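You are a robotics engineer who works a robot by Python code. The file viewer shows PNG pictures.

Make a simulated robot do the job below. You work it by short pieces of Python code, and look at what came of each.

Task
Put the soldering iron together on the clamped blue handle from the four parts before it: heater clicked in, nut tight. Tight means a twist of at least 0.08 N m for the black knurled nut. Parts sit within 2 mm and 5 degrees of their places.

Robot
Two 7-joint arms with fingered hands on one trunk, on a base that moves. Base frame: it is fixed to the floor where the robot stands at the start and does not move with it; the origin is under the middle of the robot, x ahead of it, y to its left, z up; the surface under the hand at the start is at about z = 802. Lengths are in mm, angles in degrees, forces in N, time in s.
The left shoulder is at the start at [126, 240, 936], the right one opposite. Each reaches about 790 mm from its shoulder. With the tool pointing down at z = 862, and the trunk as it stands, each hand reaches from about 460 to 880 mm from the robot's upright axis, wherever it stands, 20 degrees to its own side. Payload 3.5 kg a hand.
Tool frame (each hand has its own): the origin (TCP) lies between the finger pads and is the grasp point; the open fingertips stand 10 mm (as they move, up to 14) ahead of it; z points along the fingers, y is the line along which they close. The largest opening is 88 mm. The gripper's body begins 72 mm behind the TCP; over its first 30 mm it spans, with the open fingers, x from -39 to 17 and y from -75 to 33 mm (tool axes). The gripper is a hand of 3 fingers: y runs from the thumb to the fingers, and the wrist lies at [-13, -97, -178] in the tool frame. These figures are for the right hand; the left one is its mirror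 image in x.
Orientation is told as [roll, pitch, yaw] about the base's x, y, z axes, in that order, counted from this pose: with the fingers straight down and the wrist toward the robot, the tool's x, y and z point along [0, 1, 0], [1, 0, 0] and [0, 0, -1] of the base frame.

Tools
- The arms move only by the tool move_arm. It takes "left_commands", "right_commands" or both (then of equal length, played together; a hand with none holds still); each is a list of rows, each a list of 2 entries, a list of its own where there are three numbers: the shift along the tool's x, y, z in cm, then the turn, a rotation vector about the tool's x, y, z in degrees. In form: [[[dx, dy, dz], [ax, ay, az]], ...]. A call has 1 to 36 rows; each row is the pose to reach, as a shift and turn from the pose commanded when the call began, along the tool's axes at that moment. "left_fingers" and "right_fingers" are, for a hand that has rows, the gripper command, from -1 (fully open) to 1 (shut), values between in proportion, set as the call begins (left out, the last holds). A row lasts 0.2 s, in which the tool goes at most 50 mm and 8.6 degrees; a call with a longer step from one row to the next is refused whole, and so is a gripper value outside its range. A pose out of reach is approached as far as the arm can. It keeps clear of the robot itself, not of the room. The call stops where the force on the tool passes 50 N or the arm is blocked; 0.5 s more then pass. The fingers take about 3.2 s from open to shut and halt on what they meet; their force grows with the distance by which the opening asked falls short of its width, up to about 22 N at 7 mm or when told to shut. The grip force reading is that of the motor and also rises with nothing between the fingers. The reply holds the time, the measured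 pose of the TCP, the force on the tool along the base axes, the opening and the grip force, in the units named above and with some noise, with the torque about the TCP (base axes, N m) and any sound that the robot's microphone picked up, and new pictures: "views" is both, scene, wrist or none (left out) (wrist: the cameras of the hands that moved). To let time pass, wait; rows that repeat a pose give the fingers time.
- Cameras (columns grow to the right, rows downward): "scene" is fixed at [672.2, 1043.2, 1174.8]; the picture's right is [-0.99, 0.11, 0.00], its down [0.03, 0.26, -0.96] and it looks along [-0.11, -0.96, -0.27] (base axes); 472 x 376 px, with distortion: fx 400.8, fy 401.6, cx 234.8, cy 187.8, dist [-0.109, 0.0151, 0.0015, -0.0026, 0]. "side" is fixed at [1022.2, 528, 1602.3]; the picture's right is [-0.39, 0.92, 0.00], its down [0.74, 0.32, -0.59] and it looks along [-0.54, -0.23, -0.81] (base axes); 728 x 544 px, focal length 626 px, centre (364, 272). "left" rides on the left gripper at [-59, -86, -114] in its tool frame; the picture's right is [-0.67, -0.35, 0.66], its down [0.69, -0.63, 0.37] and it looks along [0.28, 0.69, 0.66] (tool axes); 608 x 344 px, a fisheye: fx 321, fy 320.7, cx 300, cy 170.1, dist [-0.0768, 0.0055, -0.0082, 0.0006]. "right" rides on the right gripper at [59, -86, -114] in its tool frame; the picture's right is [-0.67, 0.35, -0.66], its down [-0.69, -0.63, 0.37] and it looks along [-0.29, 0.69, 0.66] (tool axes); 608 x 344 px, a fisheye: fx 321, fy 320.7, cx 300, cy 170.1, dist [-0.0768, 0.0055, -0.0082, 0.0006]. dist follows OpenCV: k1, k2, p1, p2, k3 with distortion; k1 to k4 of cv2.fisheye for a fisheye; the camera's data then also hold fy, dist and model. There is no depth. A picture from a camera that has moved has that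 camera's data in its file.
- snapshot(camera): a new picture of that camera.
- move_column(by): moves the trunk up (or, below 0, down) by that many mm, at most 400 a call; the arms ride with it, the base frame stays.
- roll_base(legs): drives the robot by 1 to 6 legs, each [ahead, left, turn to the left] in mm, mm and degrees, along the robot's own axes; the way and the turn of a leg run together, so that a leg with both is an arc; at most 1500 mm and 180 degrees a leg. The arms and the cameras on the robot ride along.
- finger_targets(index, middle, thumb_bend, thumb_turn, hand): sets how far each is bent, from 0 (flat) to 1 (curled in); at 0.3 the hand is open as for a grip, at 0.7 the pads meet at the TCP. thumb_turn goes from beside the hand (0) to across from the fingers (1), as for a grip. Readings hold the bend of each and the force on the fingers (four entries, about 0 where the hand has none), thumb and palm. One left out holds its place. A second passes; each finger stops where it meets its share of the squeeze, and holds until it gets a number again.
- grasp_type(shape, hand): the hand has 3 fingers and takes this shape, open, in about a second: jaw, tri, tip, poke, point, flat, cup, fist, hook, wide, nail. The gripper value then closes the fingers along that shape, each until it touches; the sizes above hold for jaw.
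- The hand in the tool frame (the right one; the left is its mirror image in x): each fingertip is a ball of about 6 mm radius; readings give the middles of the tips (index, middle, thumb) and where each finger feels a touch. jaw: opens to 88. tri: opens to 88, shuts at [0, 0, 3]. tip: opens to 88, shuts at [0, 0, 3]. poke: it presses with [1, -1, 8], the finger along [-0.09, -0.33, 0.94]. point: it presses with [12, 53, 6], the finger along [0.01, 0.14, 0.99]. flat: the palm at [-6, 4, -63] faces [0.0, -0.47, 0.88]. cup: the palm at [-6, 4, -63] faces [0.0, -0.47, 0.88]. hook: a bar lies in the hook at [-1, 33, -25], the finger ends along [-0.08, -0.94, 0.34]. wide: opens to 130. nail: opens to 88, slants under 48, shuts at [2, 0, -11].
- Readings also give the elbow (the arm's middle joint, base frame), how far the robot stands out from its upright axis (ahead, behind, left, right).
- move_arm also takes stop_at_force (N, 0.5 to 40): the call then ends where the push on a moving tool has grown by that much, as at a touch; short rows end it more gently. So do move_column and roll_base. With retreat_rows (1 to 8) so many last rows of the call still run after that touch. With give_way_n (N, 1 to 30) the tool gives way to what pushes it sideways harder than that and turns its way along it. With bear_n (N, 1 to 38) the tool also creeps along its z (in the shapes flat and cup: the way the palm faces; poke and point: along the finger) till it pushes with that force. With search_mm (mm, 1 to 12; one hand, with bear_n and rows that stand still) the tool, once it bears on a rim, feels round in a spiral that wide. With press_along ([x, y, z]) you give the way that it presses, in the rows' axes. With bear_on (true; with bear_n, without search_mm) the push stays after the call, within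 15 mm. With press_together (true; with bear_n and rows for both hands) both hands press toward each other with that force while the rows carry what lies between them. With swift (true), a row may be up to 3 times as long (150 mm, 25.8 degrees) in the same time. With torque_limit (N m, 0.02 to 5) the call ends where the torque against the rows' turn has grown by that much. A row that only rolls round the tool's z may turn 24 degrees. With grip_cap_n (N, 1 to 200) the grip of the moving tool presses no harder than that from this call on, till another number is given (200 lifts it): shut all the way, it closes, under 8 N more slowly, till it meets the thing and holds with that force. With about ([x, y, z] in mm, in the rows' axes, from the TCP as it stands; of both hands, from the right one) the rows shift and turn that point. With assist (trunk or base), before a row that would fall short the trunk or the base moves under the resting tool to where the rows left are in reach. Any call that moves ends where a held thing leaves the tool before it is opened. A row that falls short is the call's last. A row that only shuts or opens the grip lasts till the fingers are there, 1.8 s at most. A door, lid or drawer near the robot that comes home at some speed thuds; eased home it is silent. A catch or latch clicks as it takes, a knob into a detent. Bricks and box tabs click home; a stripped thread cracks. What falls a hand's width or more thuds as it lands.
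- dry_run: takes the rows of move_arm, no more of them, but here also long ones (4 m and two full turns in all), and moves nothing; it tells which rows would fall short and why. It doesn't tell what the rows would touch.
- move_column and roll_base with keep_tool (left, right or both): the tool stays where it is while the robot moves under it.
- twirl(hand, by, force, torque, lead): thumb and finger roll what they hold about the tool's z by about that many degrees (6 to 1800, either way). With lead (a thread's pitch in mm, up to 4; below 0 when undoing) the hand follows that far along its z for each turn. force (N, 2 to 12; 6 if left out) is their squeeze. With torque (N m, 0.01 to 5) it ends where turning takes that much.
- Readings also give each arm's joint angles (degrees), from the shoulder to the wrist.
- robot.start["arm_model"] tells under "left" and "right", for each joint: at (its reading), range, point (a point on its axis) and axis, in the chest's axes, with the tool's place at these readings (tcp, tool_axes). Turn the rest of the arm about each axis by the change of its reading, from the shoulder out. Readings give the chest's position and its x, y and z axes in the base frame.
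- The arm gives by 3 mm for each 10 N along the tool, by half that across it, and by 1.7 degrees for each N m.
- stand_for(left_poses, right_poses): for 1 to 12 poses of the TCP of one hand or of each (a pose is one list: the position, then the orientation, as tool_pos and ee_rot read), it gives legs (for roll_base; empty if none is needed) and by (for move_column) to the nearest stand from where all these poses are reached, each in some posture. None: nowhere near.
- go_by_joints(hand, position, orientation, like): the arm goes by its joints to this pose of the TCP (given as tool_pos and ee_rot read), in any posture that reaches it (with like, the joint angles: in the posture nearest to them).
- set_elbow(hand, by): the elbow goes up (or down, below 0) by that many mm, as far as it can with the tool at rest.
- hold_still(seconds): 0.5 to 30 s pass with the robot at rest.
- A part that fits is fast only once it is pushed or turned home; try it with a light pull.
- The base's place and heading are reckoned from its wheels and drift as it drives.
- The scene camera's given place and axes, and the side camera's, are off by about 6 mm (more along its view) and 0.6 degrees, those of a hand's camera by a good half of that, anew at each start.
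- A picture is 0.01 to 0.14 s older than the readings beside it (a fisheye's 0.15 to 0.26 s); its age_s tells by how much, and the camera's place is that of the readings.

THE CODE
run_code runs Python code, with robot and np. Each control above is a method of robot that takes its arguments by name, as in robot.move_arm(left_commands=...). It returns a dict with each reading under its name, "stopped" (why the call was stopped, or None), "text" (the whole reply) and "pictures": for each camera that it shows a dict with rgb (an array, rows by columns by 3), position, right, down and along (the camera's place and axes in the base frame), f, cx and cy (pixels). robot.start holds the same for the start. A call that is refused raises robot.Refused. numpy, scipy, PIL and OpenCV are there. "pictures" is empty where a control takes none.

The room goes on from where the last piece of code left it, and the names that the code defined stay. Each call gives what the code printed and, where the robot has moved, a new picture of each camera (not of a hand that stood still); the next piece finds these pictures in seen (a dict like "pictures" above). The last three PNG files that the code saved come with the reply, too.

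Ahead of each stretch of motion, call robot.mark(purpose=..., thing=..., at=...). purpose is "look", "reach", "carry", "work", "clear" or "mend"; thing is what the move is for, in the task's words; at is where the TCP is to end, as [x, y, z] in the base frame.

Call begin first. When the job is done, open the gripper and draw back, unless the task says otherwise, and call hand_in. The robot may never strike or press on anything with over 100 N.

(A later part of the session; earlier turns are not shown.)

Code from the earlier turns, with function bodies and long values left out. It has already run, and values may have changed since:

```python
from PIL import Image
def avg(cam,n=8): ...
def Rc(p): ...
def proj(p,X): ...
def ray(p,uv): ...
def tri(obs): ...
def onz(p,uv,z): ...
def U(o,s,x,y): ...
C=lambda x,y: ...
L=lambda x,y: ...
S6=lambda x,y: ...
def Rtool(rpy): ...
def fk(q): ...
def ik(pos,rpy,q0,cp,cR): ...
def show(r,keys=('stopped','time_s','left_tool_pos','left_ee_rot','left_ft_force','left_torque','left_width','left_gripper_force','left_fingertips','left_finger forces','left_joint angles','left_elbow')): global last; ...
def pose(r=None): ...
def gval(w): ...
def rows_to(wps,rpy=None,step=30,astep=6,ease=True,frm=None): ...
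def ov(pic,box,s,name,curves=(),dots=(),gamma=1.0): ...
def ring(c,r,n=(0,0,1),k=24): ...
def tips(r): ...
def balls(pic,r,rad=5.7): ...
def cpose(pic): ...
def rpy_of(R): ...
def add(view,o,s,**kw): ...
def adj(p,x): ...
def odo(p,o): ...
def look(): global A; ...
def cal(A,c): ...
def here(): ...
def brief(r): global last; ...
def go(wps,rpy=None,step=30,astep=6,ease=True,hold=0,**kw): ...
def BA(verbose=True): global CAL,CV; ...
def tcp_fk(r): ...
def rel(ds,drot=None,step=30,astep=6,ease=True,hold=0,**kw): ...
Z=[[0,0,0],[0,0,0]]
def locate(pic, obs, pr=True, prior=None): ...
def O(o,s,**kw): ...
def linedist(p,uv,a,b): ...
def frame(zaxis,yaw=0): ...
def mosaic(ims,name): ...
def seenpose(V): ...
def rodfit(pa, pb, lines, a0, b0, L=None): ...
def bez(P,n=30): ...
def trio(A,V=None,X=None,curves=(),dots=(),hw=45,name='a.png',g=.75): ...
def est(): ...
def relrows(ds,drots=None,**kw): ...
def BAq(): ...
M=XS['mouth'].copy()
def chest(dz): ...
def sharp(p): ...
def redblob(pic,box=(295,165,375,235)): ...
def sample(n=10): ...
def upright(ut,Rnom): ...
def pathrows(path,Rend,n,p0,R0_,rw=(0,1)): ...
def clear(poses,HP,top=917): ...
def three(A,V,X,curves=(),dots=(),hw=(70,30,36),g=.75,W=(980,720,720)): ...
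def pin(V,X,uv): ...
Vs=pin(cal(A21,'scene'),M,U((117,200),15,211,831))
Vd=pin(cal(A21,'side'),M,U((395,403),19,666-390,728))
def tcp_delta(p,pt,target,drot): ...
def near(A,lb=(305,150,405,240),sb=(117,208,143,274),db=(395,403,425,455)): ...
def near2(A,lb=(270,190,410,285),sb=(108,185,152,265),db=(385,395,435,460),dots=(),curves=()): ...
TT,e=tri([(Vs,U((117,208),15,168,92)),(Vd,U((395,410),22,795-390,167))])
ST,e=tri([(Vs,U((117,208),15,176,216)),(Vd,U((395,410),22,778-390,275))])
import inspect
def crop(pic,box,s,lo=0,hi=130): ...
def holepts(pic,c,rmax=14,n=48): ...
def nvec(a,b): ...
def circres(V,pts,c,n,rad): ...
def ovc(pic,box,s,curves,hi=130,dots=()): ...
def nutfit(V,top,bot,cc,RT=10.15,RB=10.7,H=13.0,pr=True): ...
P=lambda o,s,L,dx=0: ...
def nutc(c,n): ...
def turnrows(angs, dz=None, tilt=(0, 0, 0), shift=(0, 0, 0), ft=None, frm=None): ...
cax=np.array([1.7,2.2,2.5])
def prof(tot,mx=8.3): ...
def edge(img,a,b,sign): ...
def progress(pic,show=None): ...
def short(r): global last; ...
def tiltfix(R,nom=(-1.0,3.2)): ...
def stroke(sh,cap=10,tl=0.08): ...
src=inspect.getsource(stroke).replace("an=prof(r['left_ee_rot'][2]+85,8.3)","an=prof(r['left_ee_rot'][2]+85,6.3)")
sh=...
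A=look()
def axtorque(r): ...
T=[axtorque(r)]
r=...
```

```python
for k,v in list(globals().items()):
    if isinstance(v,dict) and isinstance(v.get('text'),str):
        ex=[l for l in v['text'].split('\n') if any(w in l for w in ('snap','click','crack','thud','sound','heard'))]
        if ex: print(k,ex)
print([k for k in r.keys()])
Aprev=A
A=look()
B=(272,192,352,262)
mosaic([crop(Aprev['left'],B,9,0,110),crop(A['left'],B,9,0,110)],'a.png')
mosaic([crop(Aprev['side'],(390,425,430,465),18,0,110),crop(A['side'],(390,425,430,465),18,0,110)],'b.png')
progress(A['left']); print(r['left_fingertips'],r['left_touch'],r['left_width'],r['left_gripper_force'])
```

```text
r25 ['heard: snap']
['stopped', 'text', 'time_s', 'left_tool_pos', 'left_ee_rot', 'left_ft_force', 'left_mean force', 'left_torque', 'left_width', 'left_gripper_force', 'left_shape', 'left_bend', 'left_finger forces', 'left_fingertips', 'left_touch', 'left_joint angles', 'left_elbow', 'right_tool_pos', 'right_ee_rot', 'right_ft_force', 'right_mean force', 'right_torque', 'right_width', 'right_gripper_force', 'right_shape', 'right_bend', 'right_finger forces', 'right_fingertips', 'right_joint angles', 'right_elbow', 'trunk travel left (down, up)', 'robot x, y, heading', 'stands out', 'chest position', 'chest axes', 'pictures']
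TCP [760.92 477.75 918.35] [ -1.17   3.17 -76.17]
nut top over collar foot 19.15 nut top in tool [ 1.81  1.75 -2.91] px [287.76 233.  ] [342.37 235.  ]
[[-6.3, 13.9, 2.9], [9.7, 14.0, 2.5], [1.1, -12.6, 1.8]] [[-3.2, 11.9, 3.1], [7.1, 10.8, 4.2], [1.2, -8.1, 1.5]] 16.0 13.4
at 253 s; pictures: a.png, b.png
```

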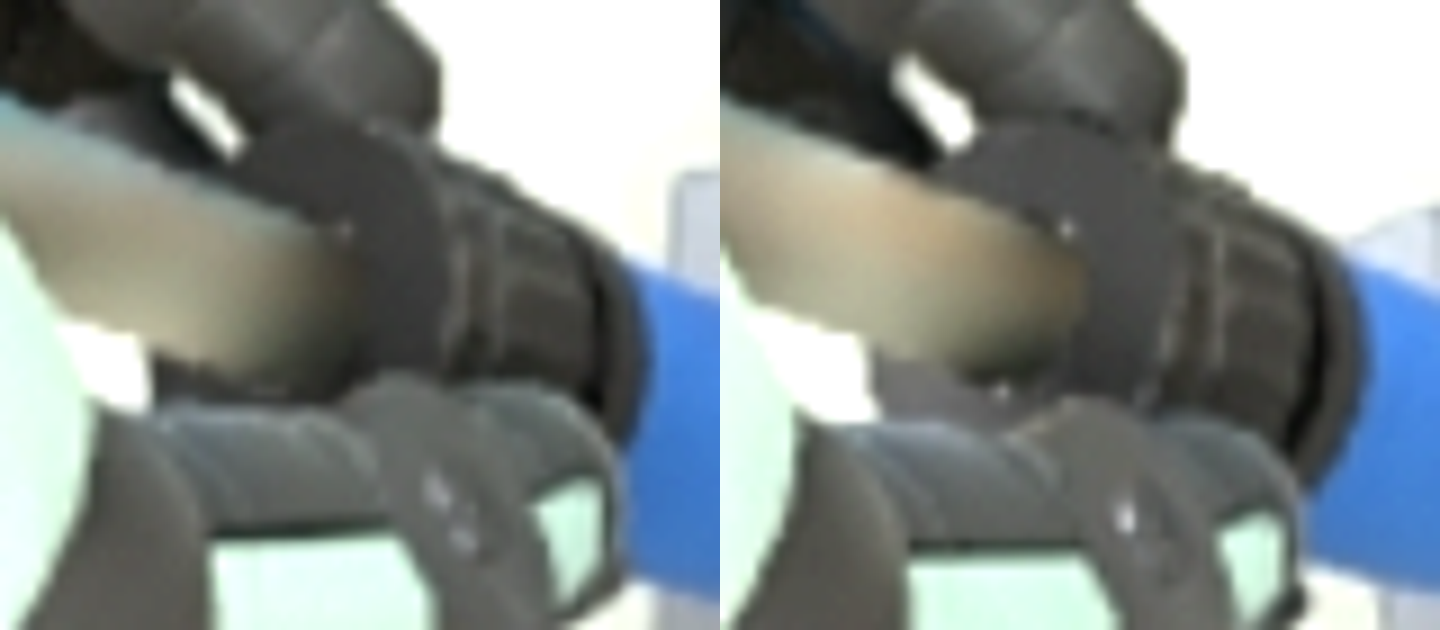

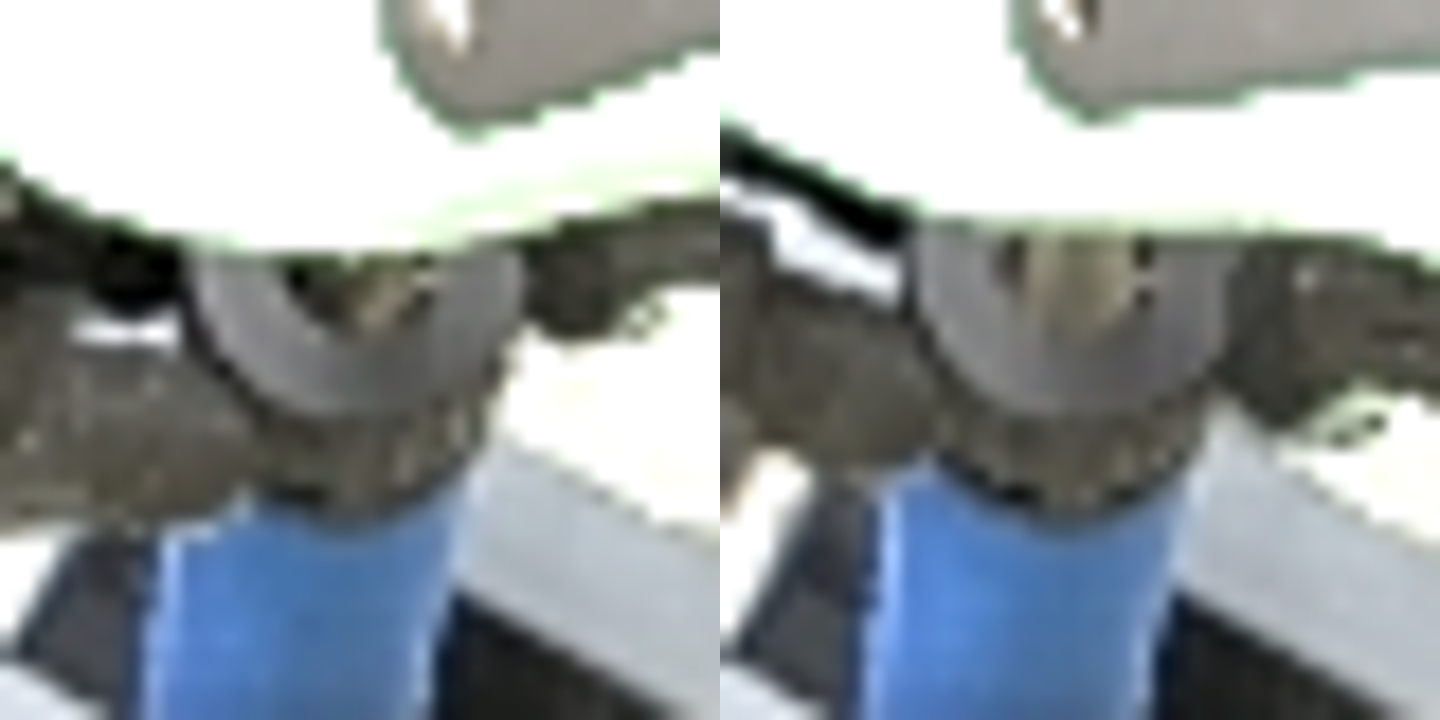

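```python
S0=avg('side',20); L0=avg('left',16)
robot.mark(purpose='work',thing='black knurled nut',at=[761.8,477.7,919.3])
r=robot.move_arm(left_commands=[Z]+turnrows([1,2.1,3.2,4.3,5.4,6.5,7.6,8.7,9.8,11]),left_fingers=1,grip_cap_n=19,torque_limit=0.075); short(r); rT=r
T=[axtorque(r)]
for k in range(3):
    r=robot.hold_still(seconds=0.5); short(r); T.append(axtorque(r))
print(np.round(T,3),np.mean(T)); print(r['left_fingertips'],r['left_touch'],r['left_width'],r['left_gripper_force'])
S1=avg('side',20); L1=avg('left',16)
mosaic([crop(L0,B,9,0,110),crop(L1,B,9,0,110)],'a.png')
mosaic([crop(S0,(390,425,430,465),18,0,110),crop(S1,(390,425,430,465),18,0,110)],'b.png')
```

```text
{'tool_pos': [761.9, 478.3, 919.1], 'ee_rot': [-1.1, 2.9, -87.0], 'ft_force': [3.7, -0.3, 0.9], 'torque': [-0.01, -0.01, 0.13], 'finger forces': [10.7, 9.7, 0.1, 0.0, 17.2, 0.0]} None []
{'tool_pos': [761.5, 478.1, 919.2], 'ee_rot': [-1.0, 2.9, -87.1], 'ft_force': [1.8, 0.2, 0.2], 'torque': [-0.01, -0.05, 0.06], 'finger forces': [12.0, 10.5, 0.1, 0.0, 17.5, 0.1]} None []
{'tool_pos': [762.6, 477.8, 917.0], 'ee_rot': [-1.2, 2.8, -87.1], 'ft_force': [0.7, -0.6, 0.2], 'torque': [0.0, -0.01, 0.06], 'finger forces': [12.8, 11.0, 0.1, 0.0, 17.5, 0.0]} None []
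{'tool_pos': [762.6, 477.9, 917.1], 'ee_rot': [-1.2, 2.8, -87.0], 'ft_force': [1.7, -0.8, 0.7], 'torque': [-0.04, -0.03, 0.08], 'finger forces': [11.5, 11.6, 0.0, 0.0, 17.4, 0.0]} None []
[0.12 0.06 0.06 0.08] 0.07924232591979524
[[-3.8, 14.4, 3.8], [9.3, 13.2, 2.9], [-0.8, -11.8, 2.1]] [[-2.7, 11.8, 2.4], [7.0, 10.4, 2.8], [0.3, -9.7, 2.1]] 14.5 18.7
at 258 s; pictures: scene, left, side, a.png, b.png
```

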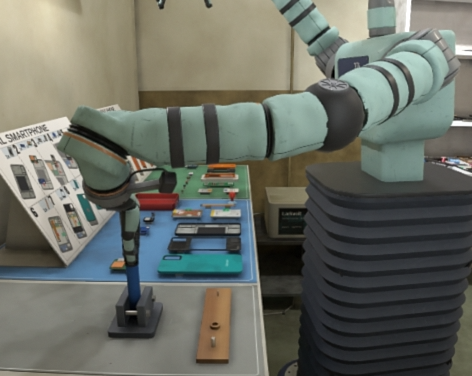

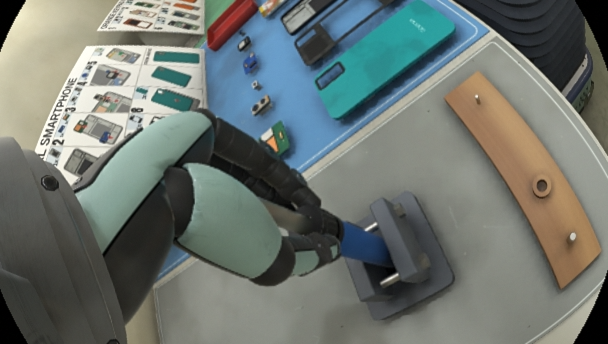

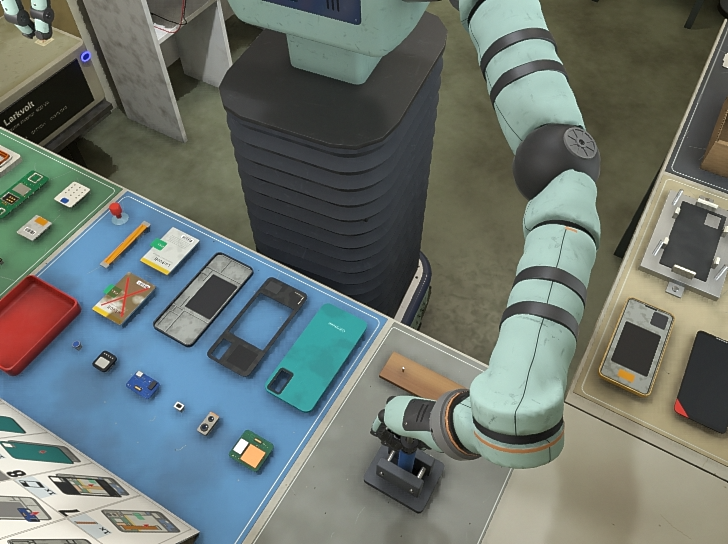

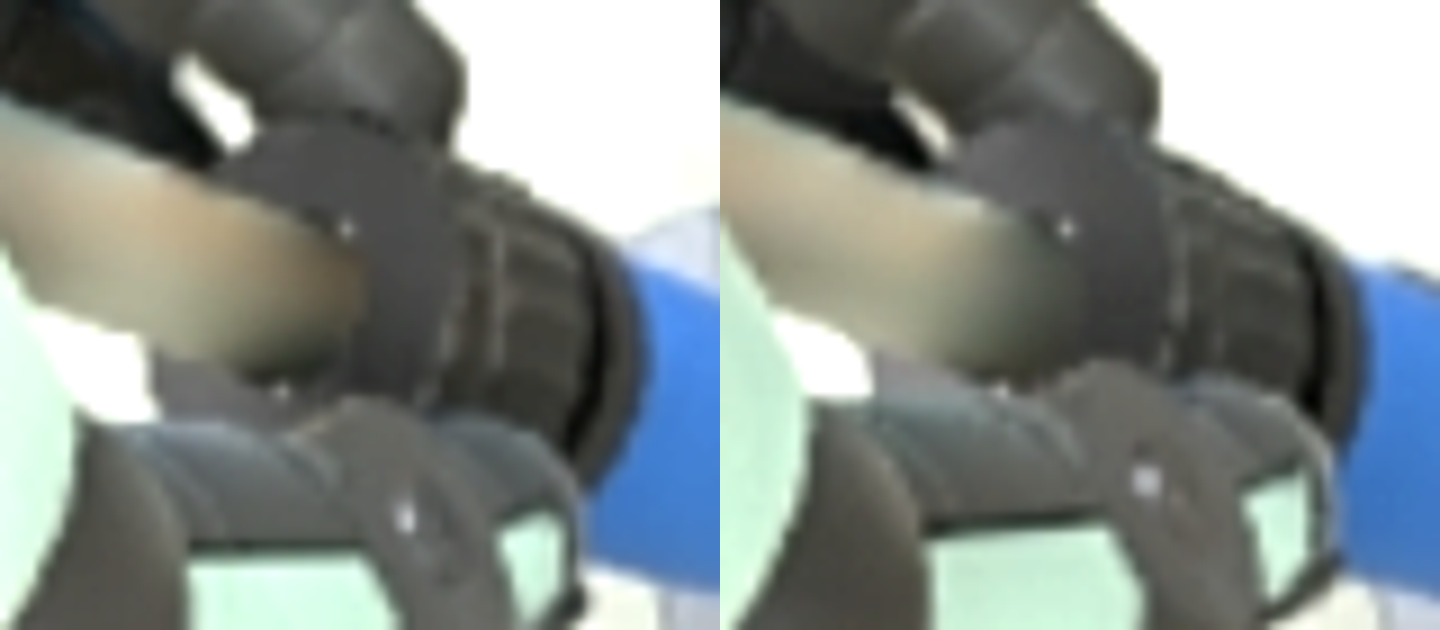

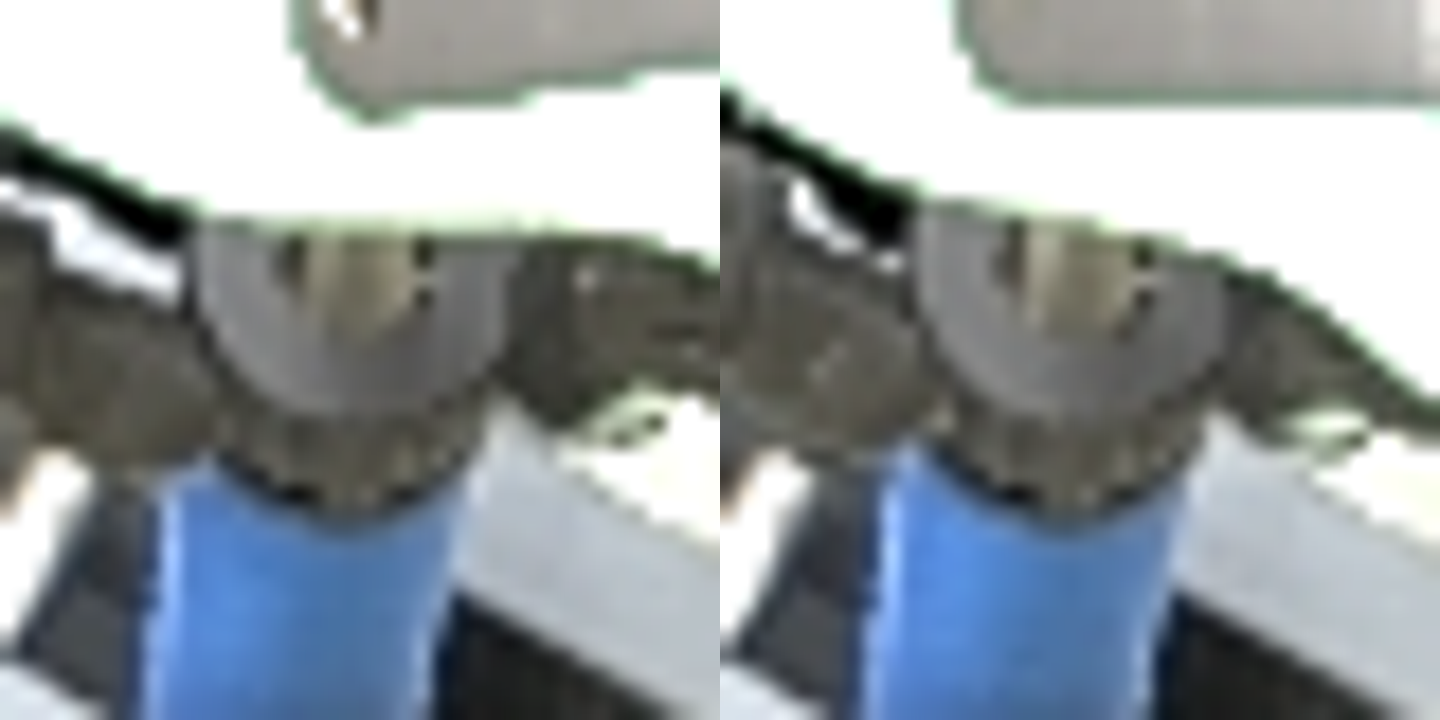

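```python
p0,R0_=est(); end=np.array([640,450,1070.])
path=np.vstack([[p0+[0,0,40]],bez([p0+[0,0,75],p0+[0,0,140],[720,470,1070],end])])
rows,poses=pathrows(path,Rtool([0,0,-45]),17,p0,R0_,(0.42,1.0))
print([np.round(p) for p,_ in poses])
q=robot.dry_run(left_commands=[Z]+rows); print(q['text'])
if 'every row' in q['text']:
    robot.mark(purpose='clear',thing='soldering iron',at=end.tolist())
    r=robot.move_arm(left_commands=[Z]+rows,left_fingers=gval(50)); brief(r)
    A=look()
    As=avg('scene',16); Ad=avg('side',16)
    Ws=dict(Vs); Ws['rgb']=As['rgb']; Wd=dict(Vd); Wd['rgb']=Ad['rgb']
    mosaic([ov(Ws,(110,205,155,280),13,None,dots=[TT,ST],gamma=.8),ov(Wd,(385,405,440,475),13,None,dots=[TT,ST],gamma=.8)],'b.png')
    uu=proj(cal(A,'left'),[TT,M]).astype(int); print(uu)
    cx,cy=uu.mean(0).astype(int); ov(cal(A,'left'),(cx-70,cy-45,cx+70,cy+45),9,'a.png',gamma=.7)
```

```text
[array([762., 478., 920.]), array([762., 478., 927.]), array([762., 478., 938.]), array([762., 478., 952.]), array([762., 478., 969.]), array([762., 478., 988.]), array([ 761.,  478., 1008.]), array([ 756.,  477., 1029.]), array([ 744.,  474., 1046.]), array([ 727.,  471., 1058.]), array([ 708.,  466., 1064.]), array([ 690.,  462., 1068.]), array([ 673.,  458., 1069.]), array([ 660.,  455., 1070.]), array([ 649.,  452., 1070.]), array([ 642.,  451., 1070.]), array([ 640.,  450., 1070.])]
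every row is in reach
left fingertips at the last pose, as now bent (base frame): [[645.0, 437.0, 1068.0], [653.0, 447.0, 1068.0], [629.0, 458.0, 1069.0]]
time_s: 263.0
left_tool_pos: [638.1, 449.9, 1071.0]
left_ee_rot: [0.3, 0.0, -45.2]
left_ft_force: [0.1, -0.4, -0.1]
left_torque: [-0.03, -0.03, -0.02]
left_width: 49.7
left_gripper_force: 0.0
left_bend: [0.47, 0.47, 0.47, 1.0]
left_finger forces: [0.0, 0.1, 0.0, 0.1, 0.0, 0.1]
left_fingertips: [[-5.0, 30.3, 2.8], [9.6, 30.9, 3.6], [0.1, -32.0, 3.0]]
left_joint angles: [41.9, 98.2, -31.8, 112.0, 128.9, -63.1, -2.9]
left joints allow a turn about the tool's z of: [60.0, -110.0]
TCP [ 639.13  449.35 1070.45] [  0.21   0.05 -45.15]
[[267 264]
 [310 274]]
at 263 s; pictures: scene, left, side, b.png, a.png
```

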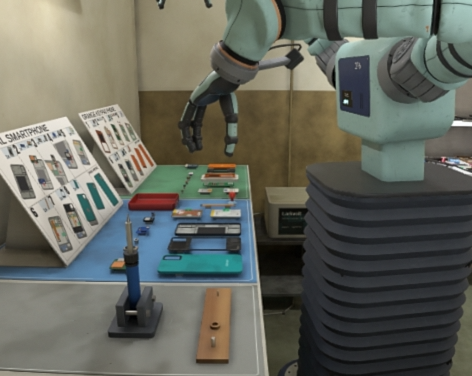

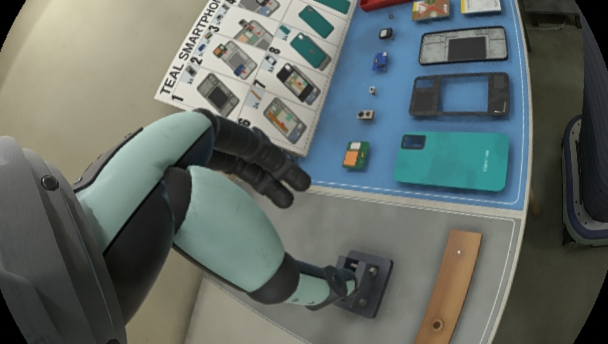

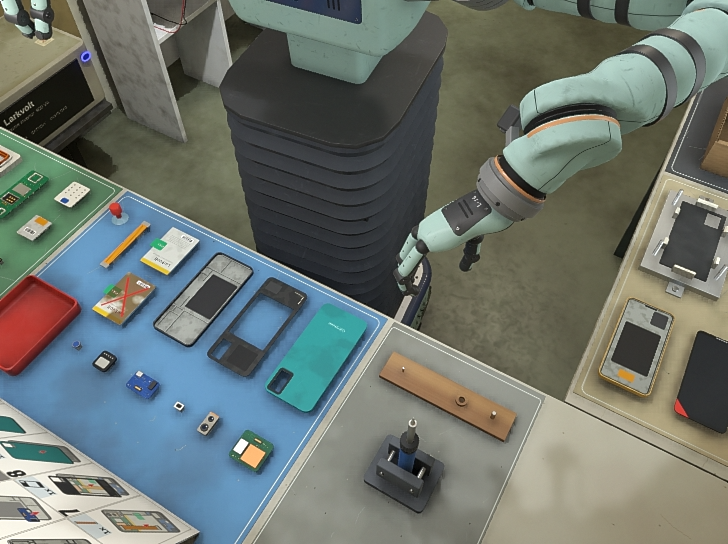

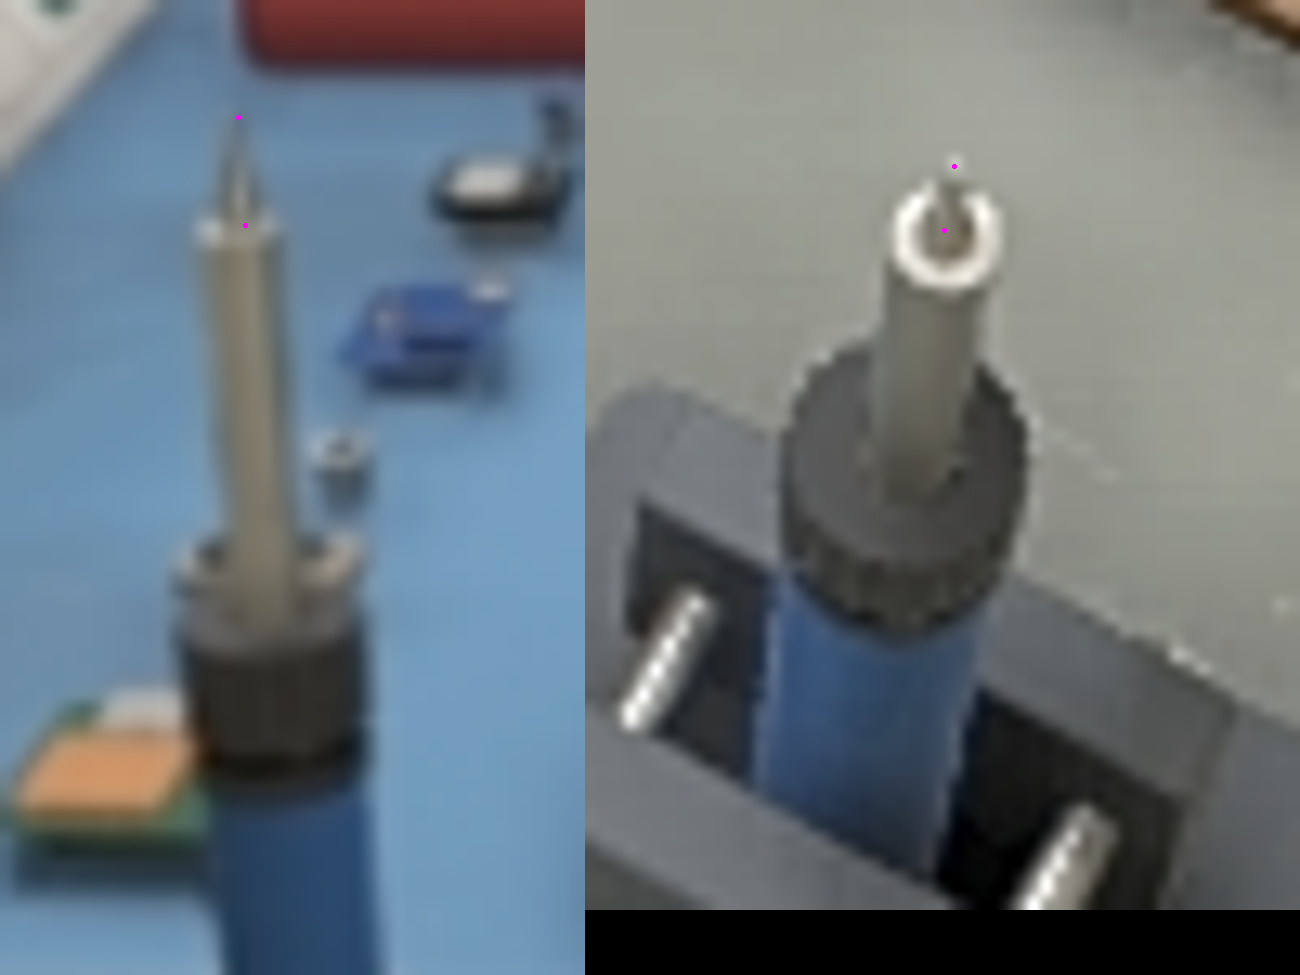

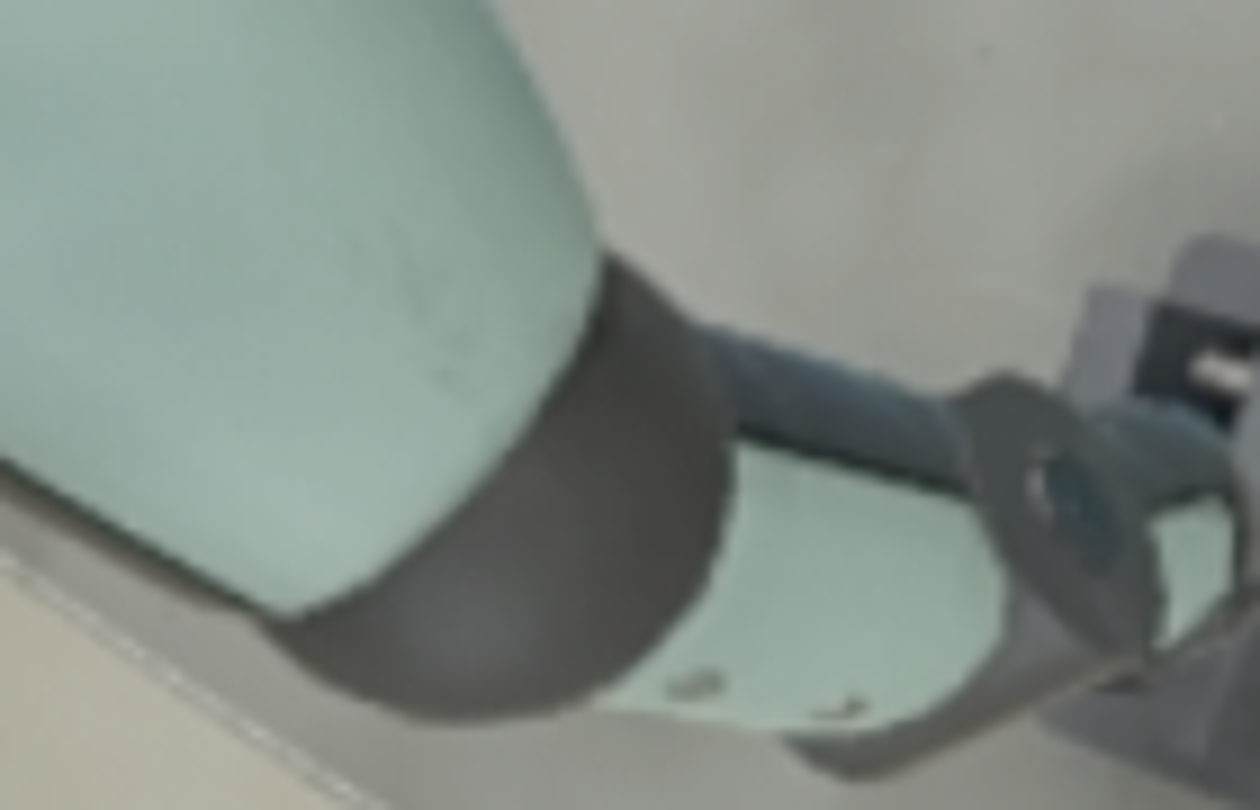

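```python
st=robot.start['pictures']; print(st.keys())
mosaic([Image.fromarray(st['side']['rgb']),Image.fromarray(Ad['rgb'])],'a.png')
mosaic([Image.fromarray(st['scene']['rgb']).resize((708,564)),Image.fromarray(As['rgb']).resize((708,564))],'c.png')
mosaic([crop(S1,(390,425,430,465),18,0,110),crop(Ad,(390,425,430,465),18,0,110)],'b.png')
```

```text
dict_keys(['scene', 'right', 'left', 'side'])
at 263 s; pictures: a.png, c.png, b.png
```

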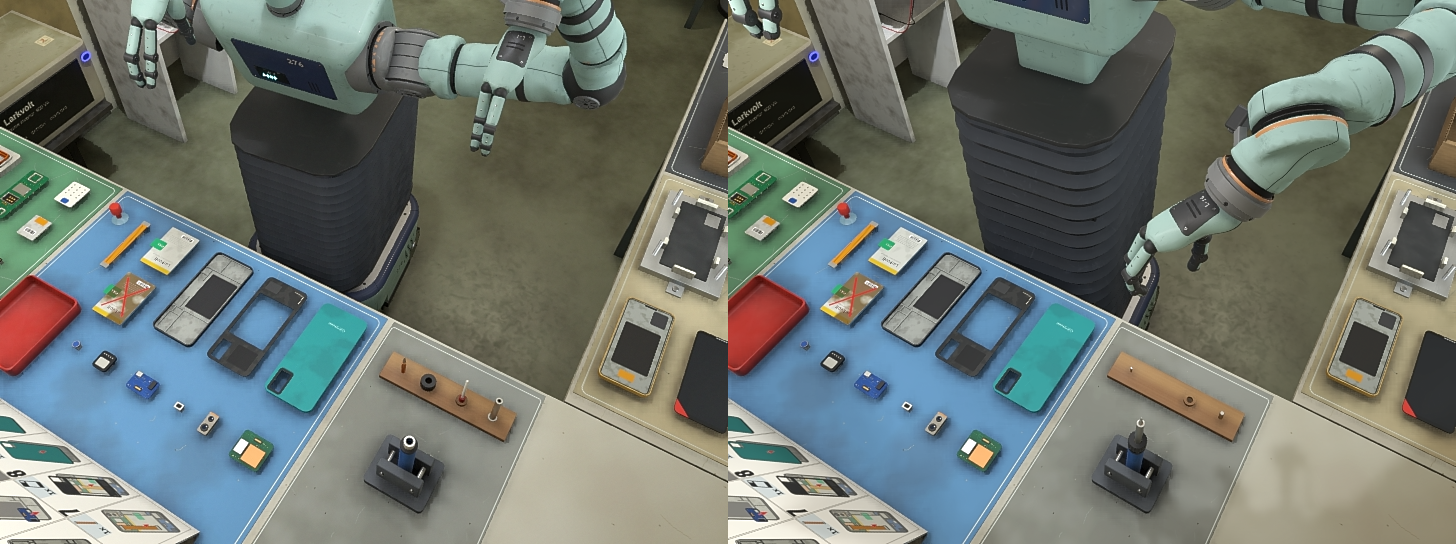

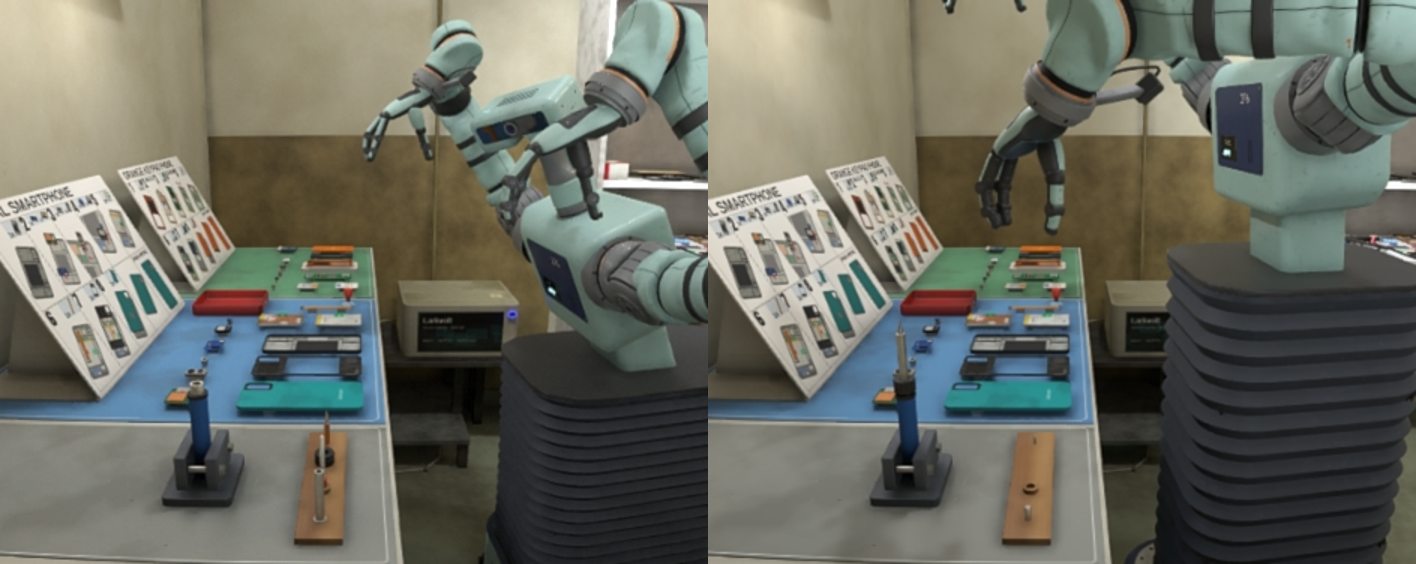

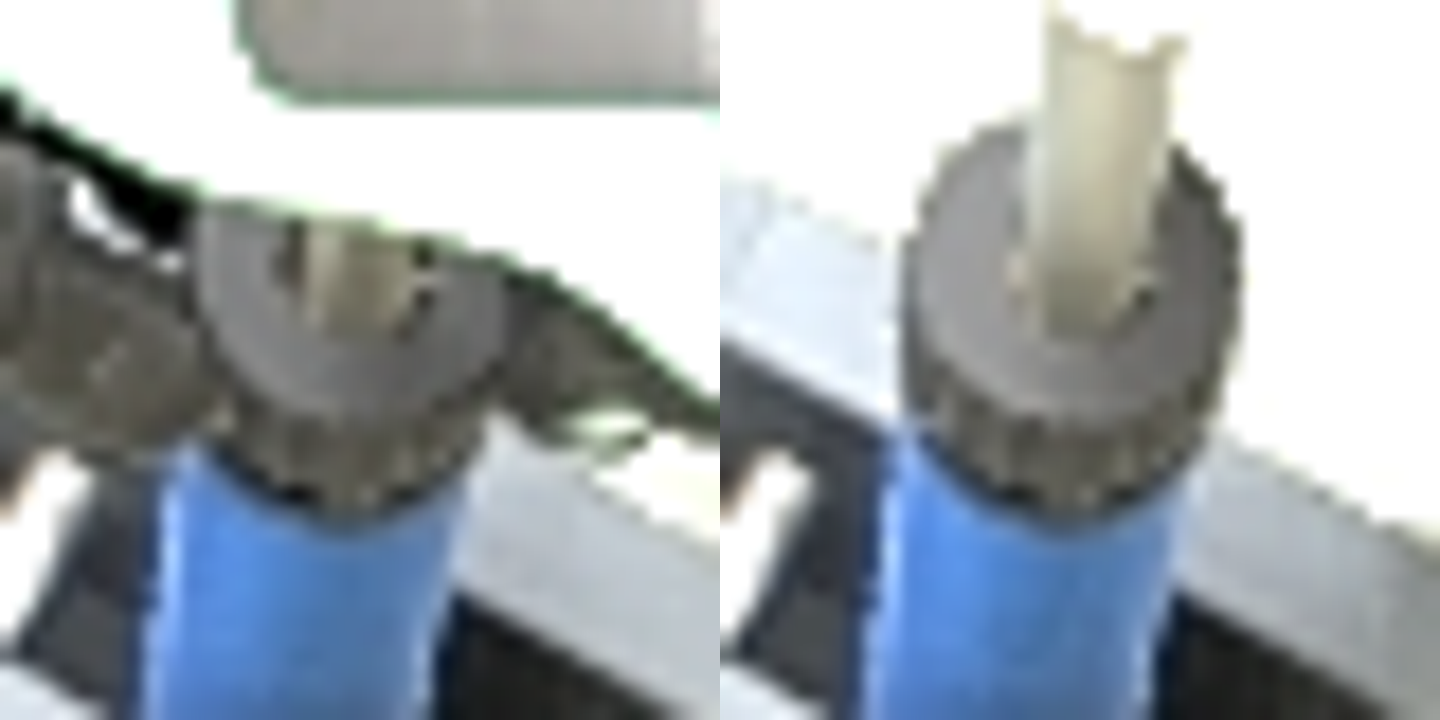

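Request:
hand_in()

```text
Handed in.
```

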